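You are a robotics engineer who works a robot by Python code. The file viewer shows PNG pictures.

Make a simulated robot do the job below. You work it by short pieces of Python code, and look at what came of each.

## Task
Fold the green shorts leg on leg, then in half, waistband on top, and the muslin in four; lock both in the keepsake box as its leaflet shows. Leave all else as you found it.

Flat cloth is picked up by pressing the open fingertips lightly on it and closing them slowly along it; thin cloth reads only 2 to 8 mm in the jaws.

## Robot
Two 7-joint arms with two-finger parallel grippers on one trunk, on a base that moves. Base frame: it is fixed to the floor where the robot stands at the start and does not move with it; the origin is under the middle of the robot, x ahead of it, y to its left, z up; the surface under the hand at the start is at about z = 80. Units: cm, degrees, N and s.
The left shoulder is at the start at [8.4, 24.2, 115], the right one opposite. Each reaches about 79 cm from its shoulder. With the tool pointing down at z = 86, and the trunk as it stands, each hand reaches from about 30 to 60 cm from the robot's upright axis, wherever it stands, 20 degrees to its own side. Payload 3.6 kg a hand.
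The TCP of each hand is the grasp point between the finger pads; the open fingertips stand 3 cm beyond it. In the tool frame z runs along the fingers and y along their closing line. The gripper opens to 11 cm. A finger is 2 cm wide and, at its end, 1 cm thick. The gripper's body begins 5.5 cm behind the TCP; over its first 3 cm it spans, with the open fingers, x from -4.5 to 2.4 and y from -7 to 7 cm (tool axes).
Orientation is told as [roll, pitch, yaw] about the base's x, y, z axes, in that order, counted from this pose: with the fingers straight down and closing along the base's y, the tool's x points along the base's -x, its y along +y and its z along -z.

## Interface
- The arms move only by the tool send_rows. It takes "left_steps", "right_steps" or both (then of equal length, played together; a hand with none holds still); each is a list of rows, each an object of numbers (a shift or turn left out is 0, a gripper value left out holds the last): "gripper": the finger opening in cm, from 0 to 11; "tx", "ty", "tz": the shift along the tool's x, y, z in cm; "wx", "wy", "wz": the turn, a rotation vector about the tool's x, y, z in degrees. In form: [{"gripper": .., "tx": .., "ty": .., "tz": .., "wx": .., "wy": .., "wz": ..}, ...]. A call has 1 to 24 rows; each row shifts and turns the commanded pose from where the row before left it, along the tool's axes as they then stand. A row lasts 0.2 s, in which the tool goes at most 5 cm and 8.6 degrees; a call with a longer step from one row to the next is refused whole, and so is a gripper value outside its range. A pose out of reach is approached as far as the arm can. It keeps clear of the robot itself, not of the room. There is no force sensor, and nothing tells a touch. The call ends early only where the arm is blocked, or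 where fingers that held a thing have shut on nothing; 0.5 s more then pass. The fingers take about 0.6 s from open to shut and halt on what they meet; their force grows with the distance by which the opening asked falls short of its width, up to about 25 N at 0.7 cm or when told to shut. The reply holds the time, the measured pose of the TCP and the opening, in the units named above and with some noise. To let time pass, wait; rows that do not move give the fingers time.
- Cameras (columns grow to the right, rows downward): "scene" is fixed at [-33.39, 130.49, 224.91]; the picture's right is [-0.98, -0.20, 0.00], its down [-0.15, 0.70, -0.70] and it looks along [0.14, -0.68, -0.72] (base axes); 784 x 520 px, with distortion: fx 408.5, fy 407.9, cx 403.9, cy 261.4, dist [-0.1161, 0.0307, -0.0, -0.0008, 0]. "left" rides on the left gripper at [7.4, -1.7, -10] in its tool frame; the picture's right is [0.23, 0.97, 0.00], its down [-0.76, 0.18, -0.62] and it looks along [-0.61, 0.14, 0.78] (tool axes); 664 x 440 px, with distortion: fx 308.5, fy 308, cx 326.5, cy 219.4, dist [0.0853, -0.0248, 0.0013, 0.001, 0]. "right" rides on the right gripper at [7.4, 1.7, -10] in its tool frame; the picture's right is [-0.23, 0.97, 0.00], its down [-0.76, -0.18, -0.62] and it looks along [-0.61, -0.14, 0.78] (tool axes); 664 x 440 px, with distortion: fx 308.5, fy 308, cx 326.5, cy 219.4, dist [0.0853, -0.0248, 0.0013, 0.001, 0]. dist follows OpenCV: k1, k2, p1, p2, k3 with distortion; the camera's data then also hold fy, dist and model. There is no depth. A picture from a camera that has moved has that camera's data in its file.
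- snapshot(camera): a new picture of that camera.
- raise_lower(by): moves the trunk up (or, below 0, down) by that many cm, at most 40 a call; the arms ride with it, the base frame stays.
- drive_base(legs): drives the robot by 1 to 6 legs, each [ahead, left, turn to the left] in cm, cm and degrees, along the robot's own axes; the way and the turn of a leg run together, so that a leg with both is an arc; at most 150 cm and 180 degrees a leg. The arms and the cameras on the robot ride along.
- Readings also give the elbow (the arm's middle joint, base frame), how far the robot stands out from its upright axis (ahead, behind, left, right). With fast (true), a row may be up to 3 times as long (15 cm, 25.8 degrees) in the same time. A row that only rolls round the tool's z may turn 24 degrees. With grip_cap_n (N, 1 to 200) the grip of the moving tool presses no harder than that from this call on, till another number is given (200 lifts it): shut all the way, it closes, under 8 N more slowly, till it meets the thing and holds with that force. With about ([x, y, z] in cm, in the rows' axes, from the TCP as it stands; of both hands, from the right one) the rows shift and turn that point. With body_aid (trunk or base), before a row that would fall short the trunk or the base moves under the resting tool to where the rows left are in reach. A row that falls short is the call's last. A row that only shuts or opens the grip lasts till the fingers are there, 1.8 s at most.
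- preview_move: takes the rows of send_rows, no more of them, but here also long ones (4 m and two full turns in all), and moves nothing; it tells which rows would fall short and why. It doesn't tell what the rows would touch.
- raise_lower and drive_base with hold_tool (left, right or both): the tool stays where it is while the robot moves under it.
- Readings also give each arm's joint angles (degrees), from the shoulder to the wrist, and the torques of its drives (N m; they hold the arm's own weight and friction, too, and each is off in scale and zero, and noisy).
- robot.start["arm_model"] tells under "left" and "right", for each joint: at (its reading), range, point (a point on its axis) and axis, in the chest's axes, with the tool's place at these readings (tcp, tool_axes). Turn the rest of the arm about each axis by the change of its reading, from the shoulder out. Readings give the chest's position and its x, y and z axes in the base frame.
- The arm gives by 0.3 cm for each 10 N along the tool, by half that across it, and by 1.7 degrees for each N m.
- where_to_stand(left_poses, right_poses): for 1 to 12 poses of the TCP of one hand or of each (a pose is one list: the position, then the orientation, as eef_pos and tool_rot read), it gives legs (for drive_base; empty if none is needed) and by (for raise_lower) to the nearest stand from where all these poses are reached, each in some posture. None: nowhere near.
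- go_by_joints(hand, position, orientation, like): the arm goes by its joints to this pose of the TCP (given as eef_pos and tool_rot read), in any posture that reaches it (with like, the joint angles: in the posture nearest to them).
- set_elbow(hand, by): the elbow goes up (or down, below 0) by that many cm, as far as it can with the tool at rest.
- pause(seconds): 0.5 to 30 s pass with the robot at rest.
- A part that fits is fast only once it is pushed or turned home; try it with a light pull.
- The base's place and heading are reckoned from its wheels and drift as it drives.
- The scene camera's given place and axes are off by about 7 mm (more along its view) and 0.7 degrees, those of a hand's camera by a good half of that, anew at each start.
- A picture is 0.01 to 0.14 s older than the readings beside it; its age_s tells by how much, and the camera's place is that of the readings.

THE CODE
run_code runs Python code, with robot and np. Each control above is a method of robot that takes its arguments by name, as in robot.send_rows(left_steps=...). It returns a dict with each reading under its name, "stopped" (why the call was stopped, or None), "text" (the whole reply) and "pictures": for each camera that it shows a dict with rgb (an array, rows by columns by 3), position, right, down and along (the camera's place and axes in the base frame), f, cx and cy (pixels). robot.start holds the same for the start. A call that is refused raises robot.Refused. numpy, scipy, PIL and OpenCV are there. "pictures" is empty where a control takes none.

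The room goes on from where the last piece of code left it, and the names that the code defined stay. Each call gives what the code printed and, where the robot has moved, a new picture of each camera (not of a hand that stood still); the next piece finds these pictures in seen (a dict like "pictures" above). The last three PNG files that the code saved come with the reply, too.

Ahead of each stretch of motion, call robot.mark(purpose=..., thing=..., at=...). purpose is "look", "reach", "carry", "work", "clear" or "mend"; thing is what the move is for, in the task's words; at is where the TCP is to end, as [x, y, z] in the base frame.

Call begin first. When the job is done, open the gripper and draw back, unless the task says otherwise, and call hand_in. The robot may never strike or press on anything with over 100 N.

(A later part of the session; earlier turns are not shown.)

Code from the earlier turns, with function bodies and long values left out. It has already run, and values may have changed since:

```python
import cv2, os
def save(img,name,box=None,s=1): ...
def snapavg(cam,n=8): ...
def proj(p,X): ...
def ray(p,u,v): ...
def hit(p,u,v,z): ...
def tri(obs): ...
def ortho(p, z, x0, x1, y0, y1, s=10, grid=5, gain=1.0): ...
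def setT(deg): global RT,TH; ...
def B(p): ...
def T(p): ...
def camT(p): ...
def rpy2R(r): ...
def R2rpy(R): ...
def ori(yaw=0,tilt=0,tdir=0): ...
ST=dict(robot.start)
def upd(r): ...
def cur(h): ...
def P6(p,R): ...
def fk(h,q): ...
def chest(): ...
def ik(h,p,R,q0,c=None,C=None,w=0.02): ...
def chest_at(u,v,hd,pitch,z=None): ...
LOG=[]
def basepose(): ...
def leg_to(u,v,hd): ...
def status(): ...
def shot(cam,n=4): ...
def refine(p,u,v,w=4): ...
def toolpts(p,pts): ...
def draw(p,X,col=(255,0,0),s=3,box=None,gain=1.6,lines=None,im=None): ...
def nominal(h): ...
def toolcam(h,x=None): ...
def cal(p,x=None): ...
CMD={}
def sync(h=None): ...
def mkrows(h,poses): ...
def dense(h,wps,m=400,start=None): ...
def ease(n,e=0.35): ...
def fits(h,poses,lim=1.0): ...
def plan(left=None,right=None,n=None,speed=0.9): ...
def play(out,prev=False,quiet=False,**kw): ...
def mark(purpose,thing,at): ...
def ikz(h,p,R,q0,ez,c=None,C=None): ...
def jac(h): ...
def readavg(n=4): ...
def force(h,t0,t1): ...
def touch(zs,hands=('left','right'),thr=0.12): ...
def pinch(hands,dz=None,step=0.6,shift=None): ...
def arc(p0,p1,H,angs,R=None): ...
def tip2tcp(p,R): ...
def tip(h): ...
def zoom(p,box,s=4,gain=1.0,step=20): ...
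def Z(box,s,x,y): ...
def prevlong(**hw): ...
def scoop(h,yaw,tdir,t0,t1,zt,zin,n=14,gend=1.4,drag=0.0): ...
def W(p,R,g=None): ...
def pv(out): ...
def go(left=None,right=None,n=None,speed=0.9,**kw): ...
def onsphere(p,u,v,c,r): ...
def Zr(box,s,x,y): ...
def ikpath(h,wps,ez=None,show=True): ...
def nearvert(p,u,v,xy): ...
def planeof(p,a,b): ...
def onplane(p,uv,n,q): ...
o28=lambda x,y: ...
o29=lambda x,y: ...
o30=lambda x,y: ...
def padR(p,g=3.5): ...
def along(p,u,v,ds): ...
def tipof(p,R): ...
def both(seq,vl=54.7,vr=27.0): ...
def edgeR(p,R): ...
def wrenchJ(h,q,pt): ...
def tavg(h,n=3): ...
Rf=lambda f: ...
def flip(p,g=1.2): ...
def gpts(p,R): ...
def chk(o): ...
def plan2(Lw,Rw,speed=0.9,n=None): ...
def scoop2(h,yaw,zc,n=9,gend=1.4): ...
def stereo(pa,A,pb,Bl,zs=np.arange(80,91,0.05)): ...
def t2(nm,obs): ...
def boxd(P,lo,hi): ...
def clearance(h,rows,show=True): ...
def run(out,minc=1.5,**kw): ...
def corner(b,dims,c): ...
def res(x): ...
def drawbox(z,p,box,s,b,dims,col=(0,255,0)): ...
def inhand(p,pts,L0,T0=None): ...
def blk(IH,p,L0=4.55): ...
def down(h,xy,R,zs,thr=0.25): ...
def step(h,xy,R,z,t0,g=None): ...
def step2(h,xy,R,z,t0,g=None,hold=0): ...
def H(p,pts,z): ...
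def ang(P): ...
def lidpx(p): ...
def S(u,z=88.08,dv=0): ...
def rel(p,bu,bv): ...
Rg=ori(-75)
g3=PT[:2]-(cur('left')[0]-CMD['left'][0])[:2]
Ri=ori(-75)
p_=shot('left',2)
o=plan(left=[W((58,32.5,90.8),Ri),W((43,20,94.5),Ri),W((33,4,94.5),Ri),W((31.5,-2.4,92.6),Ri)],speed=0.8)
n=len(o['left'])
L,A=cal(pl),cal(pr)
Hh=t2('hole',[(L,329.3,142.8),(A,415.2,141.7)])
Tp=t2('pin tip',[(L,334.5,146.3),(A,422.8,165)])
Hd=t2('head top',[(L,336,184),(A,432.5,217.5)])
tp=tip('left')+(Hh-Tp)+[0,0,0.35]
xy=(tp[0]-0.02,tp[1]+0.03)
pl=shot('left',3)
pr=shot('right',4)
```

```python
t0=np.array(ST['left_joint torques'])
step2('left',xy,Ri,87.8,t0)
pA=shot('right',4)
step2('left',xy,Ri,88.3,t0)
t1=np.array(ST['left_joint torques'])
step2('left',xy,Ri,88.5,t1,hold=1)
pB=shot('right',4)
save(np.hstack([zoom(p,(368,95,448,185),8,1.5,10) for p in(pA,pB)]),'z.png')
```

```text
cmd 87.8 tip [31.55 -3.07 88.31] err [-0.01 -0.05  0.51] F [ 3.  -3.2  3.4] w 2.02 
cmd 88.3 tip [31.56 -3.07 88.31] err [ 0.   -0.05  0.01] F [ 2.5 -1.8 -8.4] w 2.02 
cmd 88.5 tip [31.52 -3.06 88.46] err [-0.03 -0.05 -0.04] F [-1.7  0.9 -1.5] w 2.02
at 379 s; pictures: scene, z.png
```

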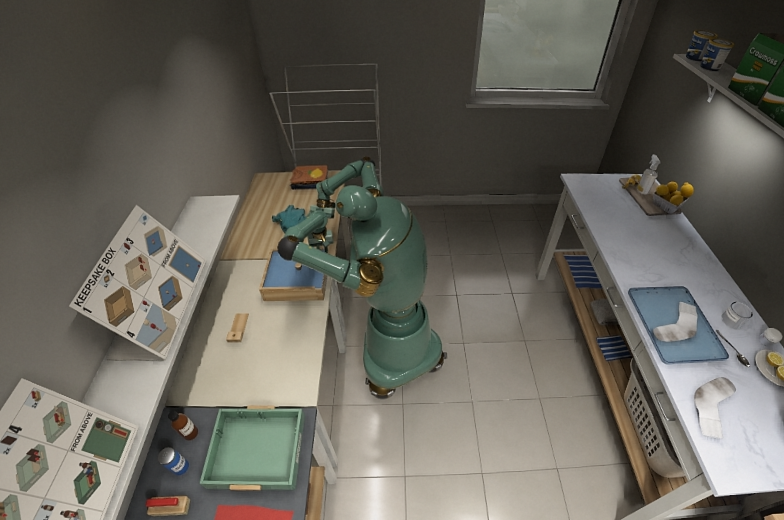

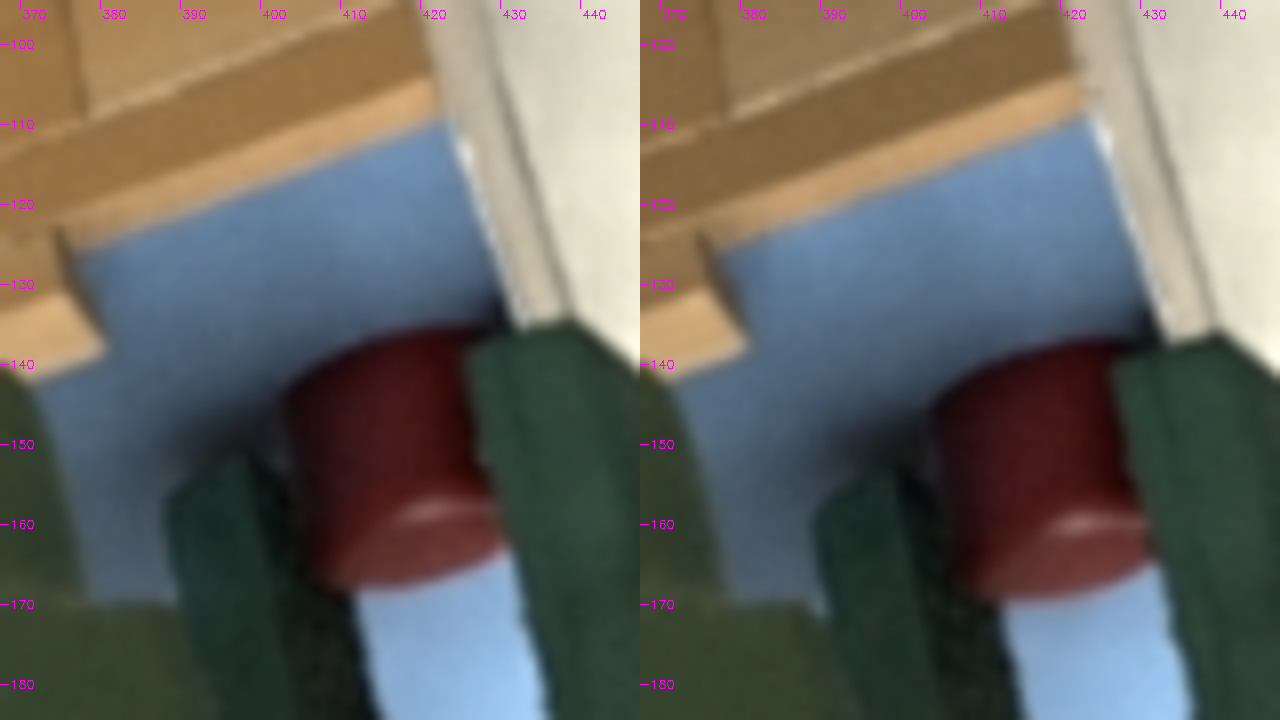

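```python
A=cal(pA)
bx=np.array((395,125,445,175));z=np.ascontiguousarray(zoom(pA,tuple(bx),16,2.0,10))
th=np.linspace(0,2*np.pi,90)
for dz,col in((0,(0,255,0)),(0.25,(255,255,0))):
    P=proj(A,Hh+np.c_[1.02*np.cos(th),1.02*np.sin(th),0*th+dz]);cv2.polylines(z,[np.round((P+0.5-bx[:2])*16).astype(np.int32)],True,col,1)
p0=[p for p in LOG if p['cam']=='right'][-5]
z2=np.ascontiguousarray(zoom(p0,tuple(bx),16,2.0,10))
P=proj(cal(p0),Hh+np.c_[0.59*np.cos(th),0.59*np.sin(th),0*th]);cv2.polylines(z2,[np.round((P+0.5-bx[:2])*16).astype(np.int32)],True,(0,255,0),1)
save(np.hstack([z,z2]),'z.png')
# shaft length from the free-hanging side view
print(len(LOG),[ (i,np.round(p['tcp'],1).tolist()) for i,p in enumerate(LOG) if p['cam']=='left'][-4:])
save(zoom(p0,(405,150,465,230),12,2.0,10),'z2.png')
```

```text
226 [(217, [65.8, 37.8, 90.9]), (218, [31.4, -2.4, 95.6]), (220, [31.5, -3.1, 94.2]), (222, [31.5, -3.1, 91.4])]
at 379 s; pictures: z.png, z2.png
```

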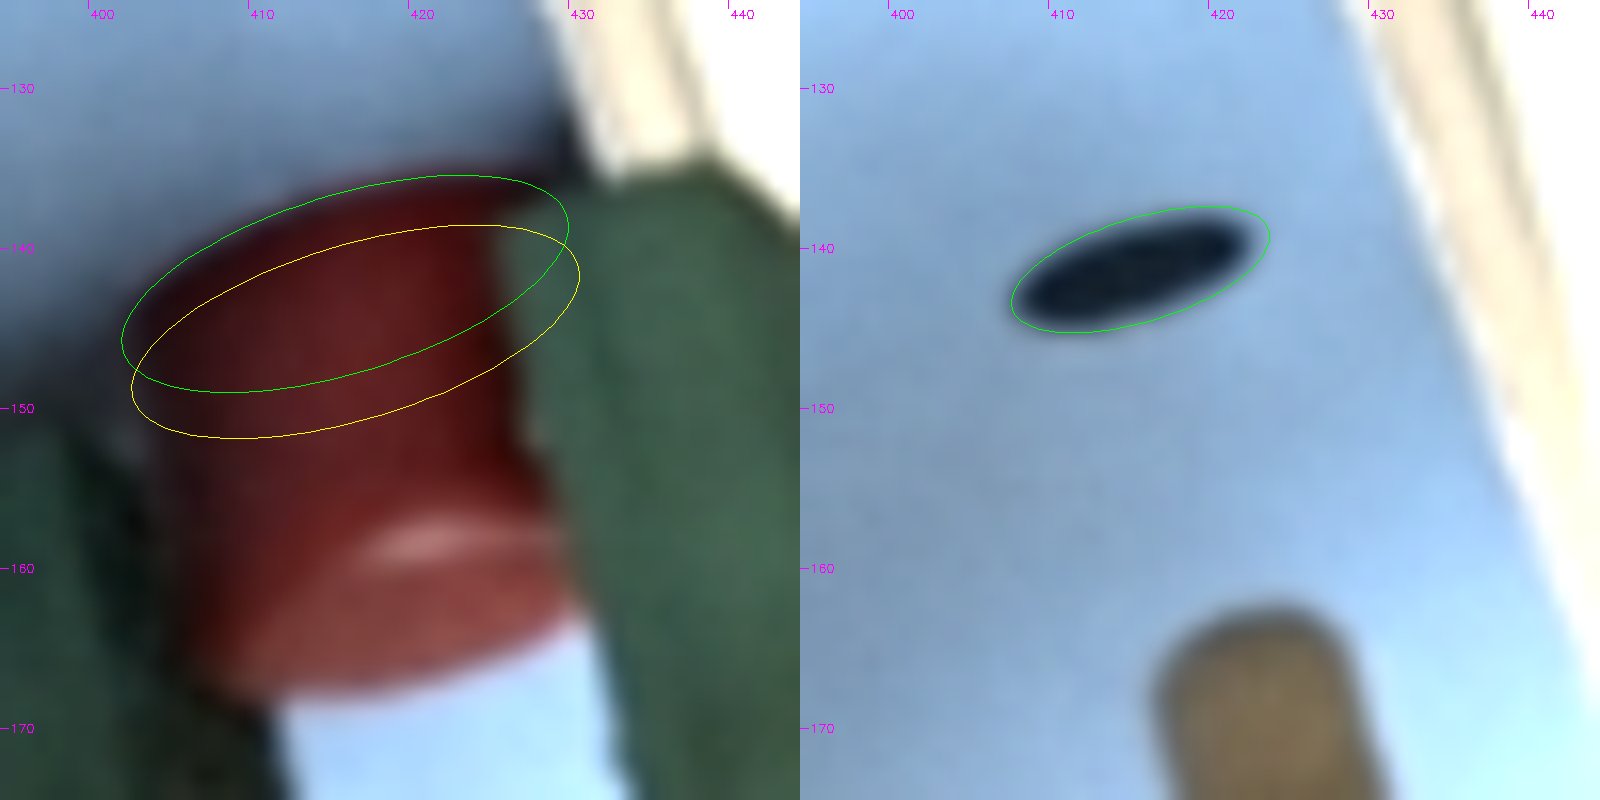

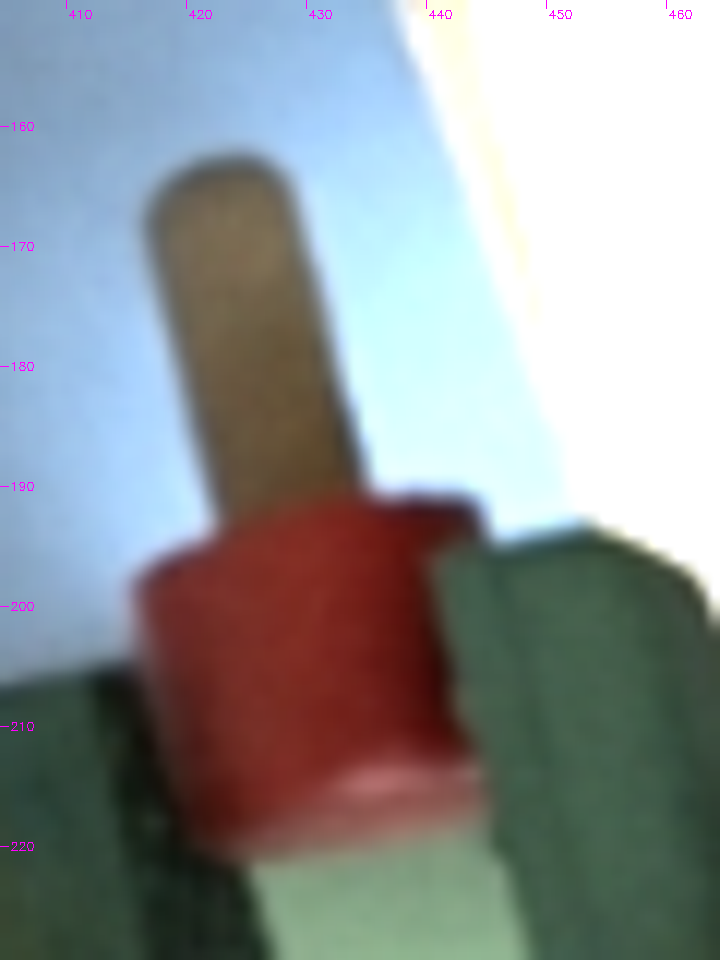

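```python
play({'left':[W((*xy,88.0),Ri)]},quiet=True);print(tipof(*cur('left')))
play({'left':[W((*xy,88.3),Ri),W((*xy,88.3),Ri,3.0),W((*xy,89.4),Ri,3.0),W((*xy,90.3),Ri,3.0),W((*xy,90.3),Ri,0),W((*xy,89.9),Ri,0)]})
t0=np.array(ST['left_joint torques'])
pt,e,F=step2('left',xy,Ri,89.35,t0)
zc=pt[2]
step2('left',xy,Ri,round(zc-0.8,2),t0)
step2('left',xy,Ri,round(zc-1.25,2),t0)
pC=shot('right',4)
step2('left',xy,Ri,round(zc+0.8,2),t0)
pD=shot('right',4)
save(np.hstack([zoom(p,(368,95,448,185),6,1.5,10) for p in(pA,pC,pD)]),'z.png')
```

```text
[31.54593143 -3.08835615 88.32000914]
rows 6 err {'left': [-0.04, -0.0, 0.03]} w {'left': 0.0}
cmd 89.35 tip [31.56 -3.04 89.57] err [-0.   -0.02  0.22] F [ 2.1 -0.7  2.4] w 0.0 
cmd 88.77 tip [31.55 -3.03 89.56] err [-0.02 -0.01  0.79] F [ 1.5  2.  18.6] w 0.0 
cmd 88.32 tip [31.55 -3.03 89.55] err [-0.02 -0.01  1.23] F [ 1.1  4.4 32.3] w 0.0 
cmd 90.37 tip [31.52 -3.04 90.4 ] err [-0.03 -0.02  0.03] F [-0.7 -1.2 -1.8] w 0.0
at 385 s; pictures: scene, left, z.png
```

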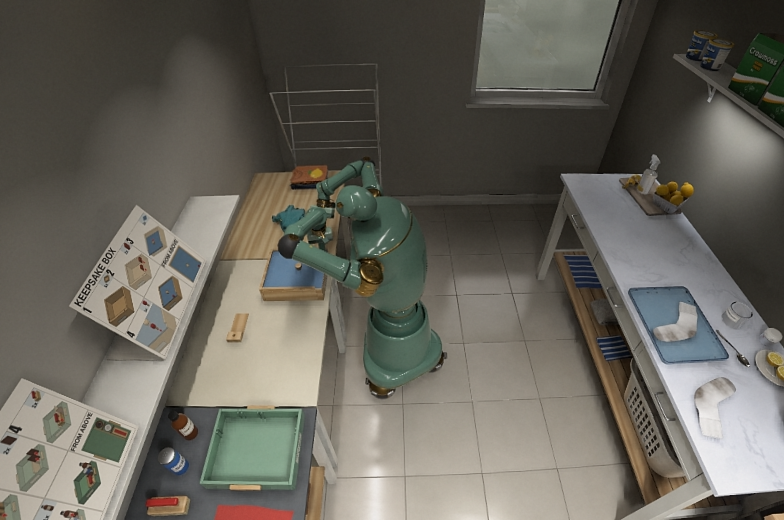

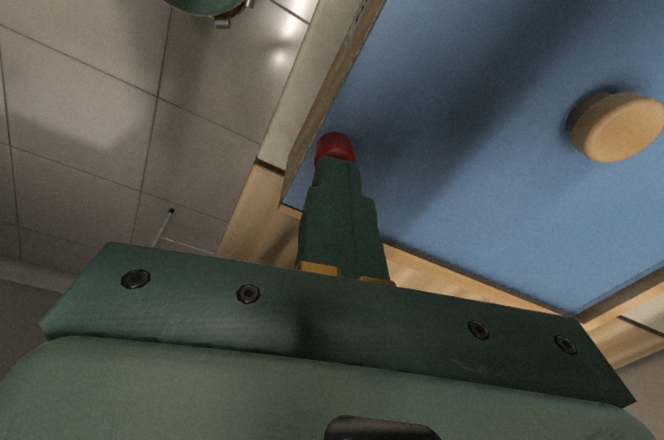

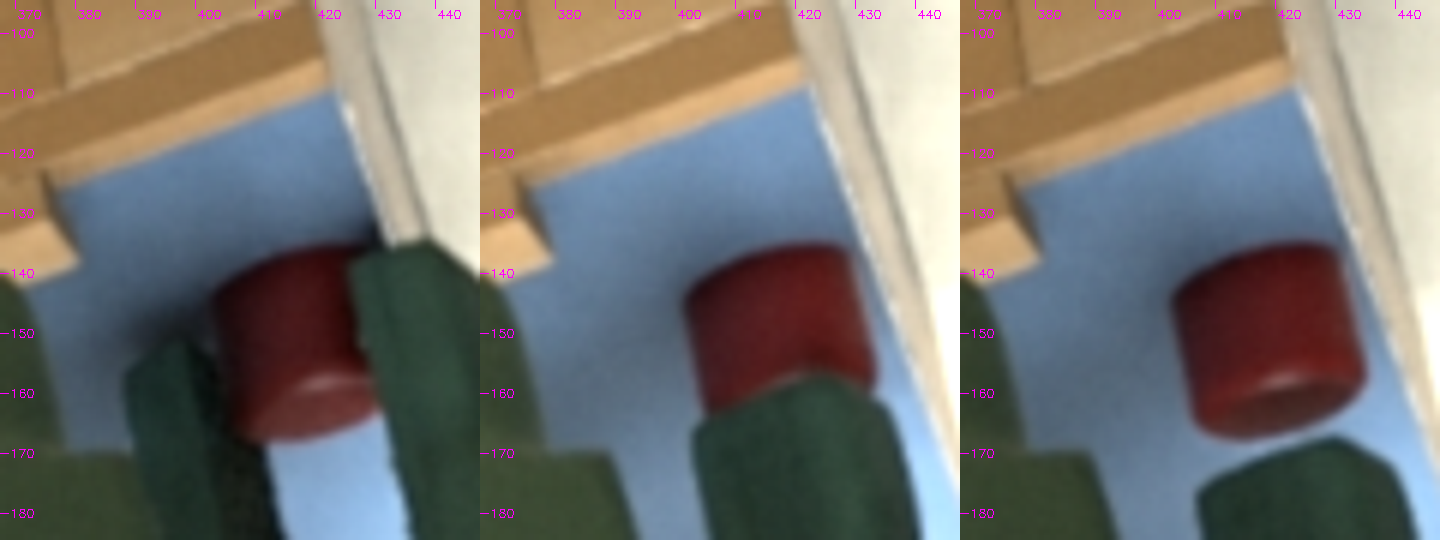

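```python
mark('clear','keepsake box',tip2tcp((36,28,97),ori(-75,8,-90)))
o=plan2([W((31.8,-1.5,94),Ri,2.5),W((34,12,97),ori(-75,4,-90),5.5),W((37,28,97),ori(-75,10,-90),8)],[W((35.3,-15.5,93.5),ori(75,38,75),3),W((37.5,-19,96),ori(72,35,75),5.5),W((40,-22,98),ori(70,30,75),8)],speed=0.85)
run(o);status()
pl=shot('left',3);pr=shot('right',3);ps=shot('scene',5)
save(zoom(ps,(195,215,345,355),7,1.2,1000),'zs.png')
s0=robot.start['pictures']['scene']
d=np.abs(np.asarray(ps['rgb'],float)-np.asarray(s0['rgb'],float)).max(2)
save(np.vstack([np.asarray(s0['rgb'],'uint8'),np.clip(np.dstack([d]*3)*3,0,255).astype('uint8')]),'cmp.png')
save(flip(pr,1.1),'rf.png',None,2)
```

```text
left clear {} q [ 131.   63.  -98.  129.  146. -104.   23.] elb [ 23.  57. 115.]
right clear {} q [ 98.  83. -64. 123. 145. -97.   2.] elb [ 15. -49. 109.]
rows 11 err {'left': [-0.09, 0.03, -0.0], 'right': [-0.02, 0.03, 0.03]} w {'left': 8.01, 'right': 7.98}
left [36.91 28.55 99.95] [ -2.6  -9.6 -74.8] w 8.01 q [132, 64, -98, 130, 146, -104, 23] elb [ 23.  57. 115.]
right [ 39.59 -23.42 100.63] [  3.  -29.7  69.4] w 7.98 q [96, 83, -62, 123, 146, -98, 3] elb [ 15. -49. 108.]
t 387.3 base [-2.87  6.17  0.3 ] chest [  6.1   5.9 108.6] pitch 14.7 [-19.9, 56.4] stopped: None
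at 387 s; pictures: scene, right, left, zs.png, cmp.png, rf.png
```

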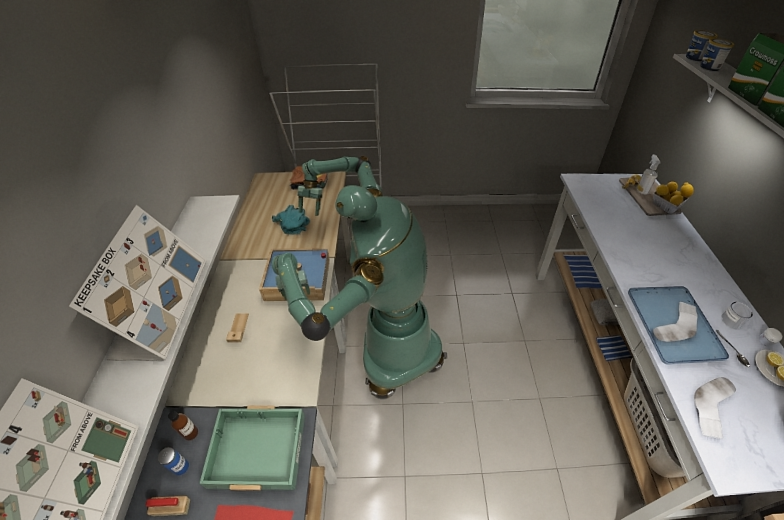

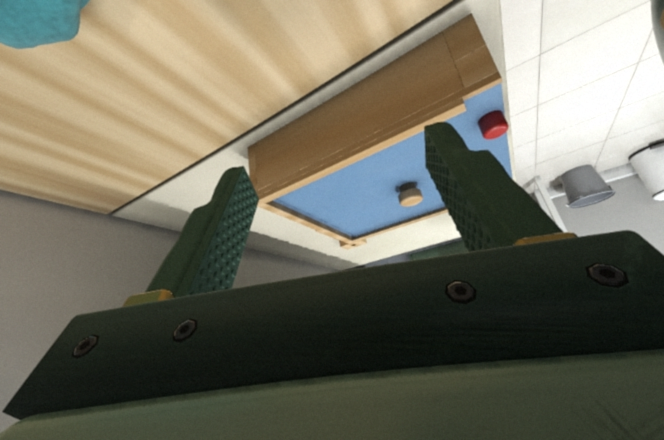

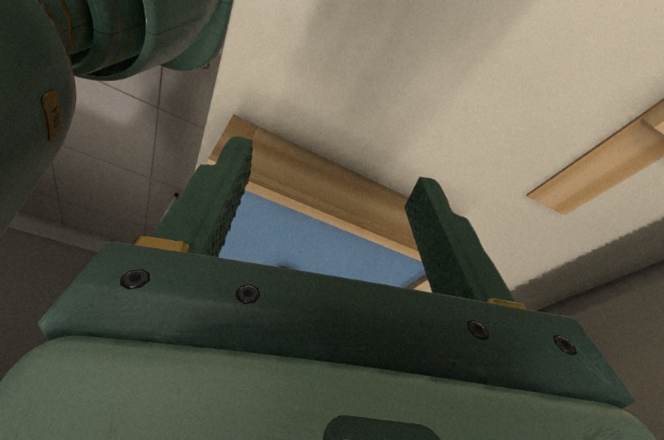

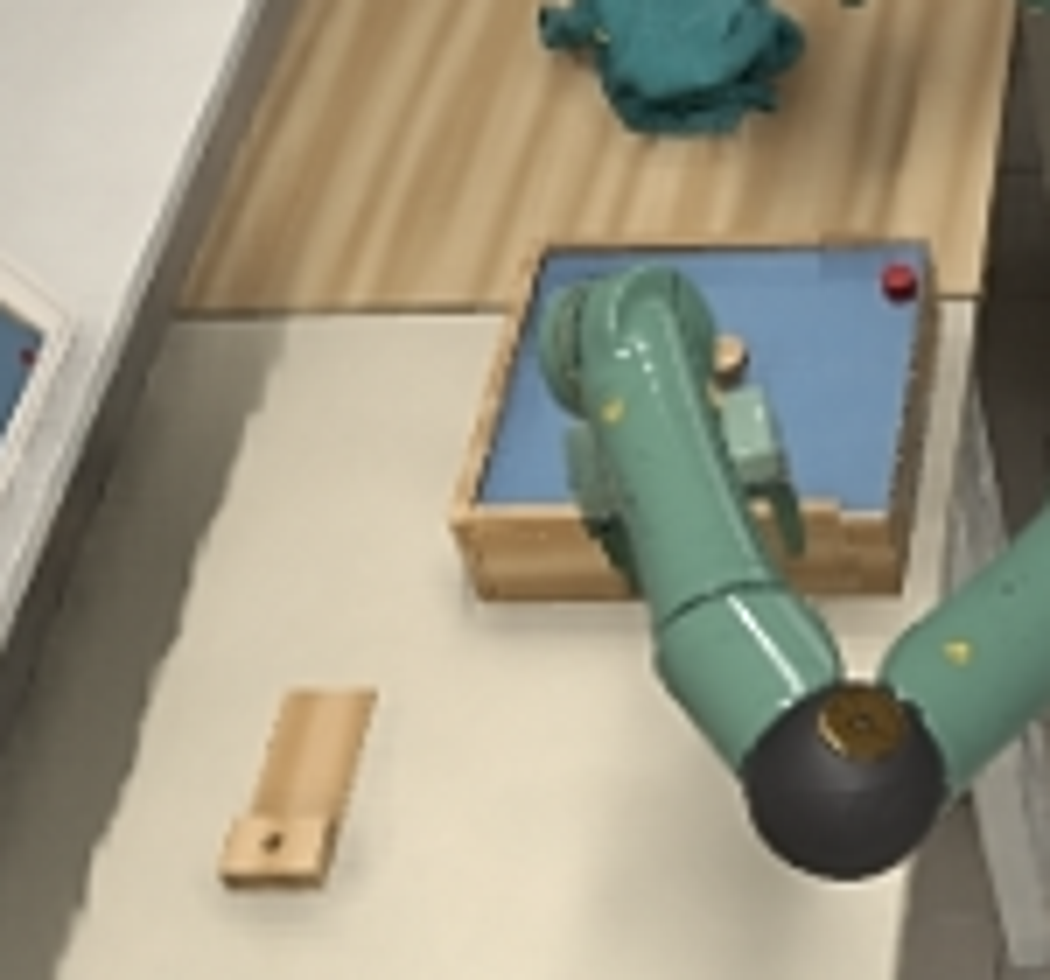

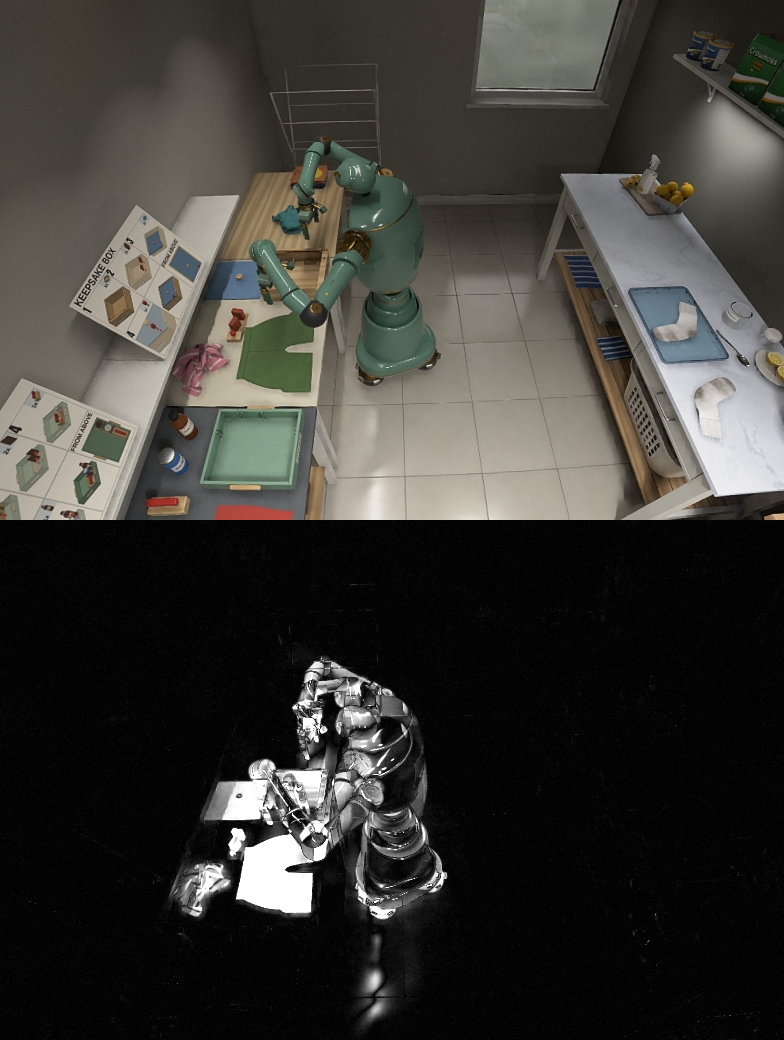

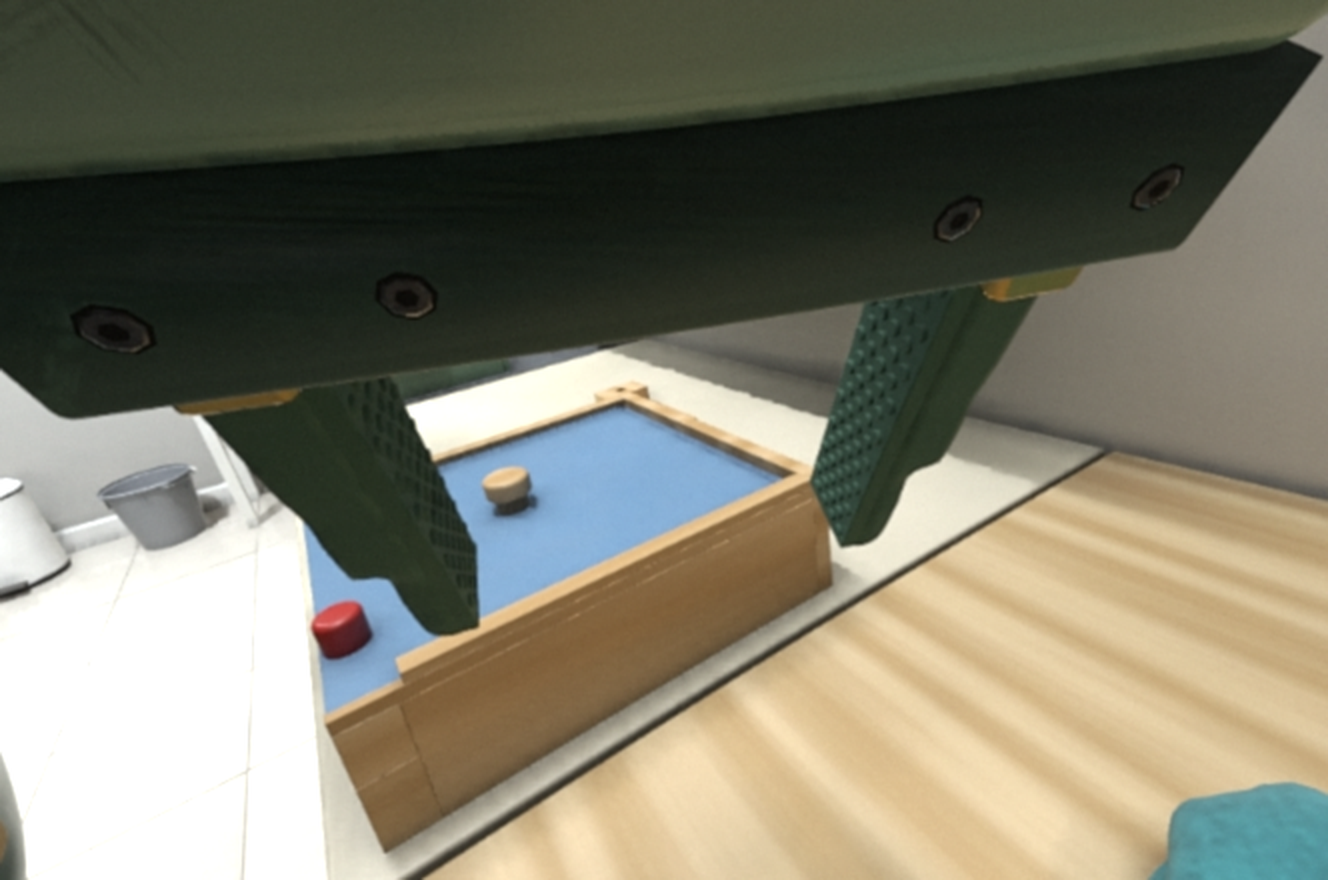

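Request:
hand_in()

```text
Handed in.
```

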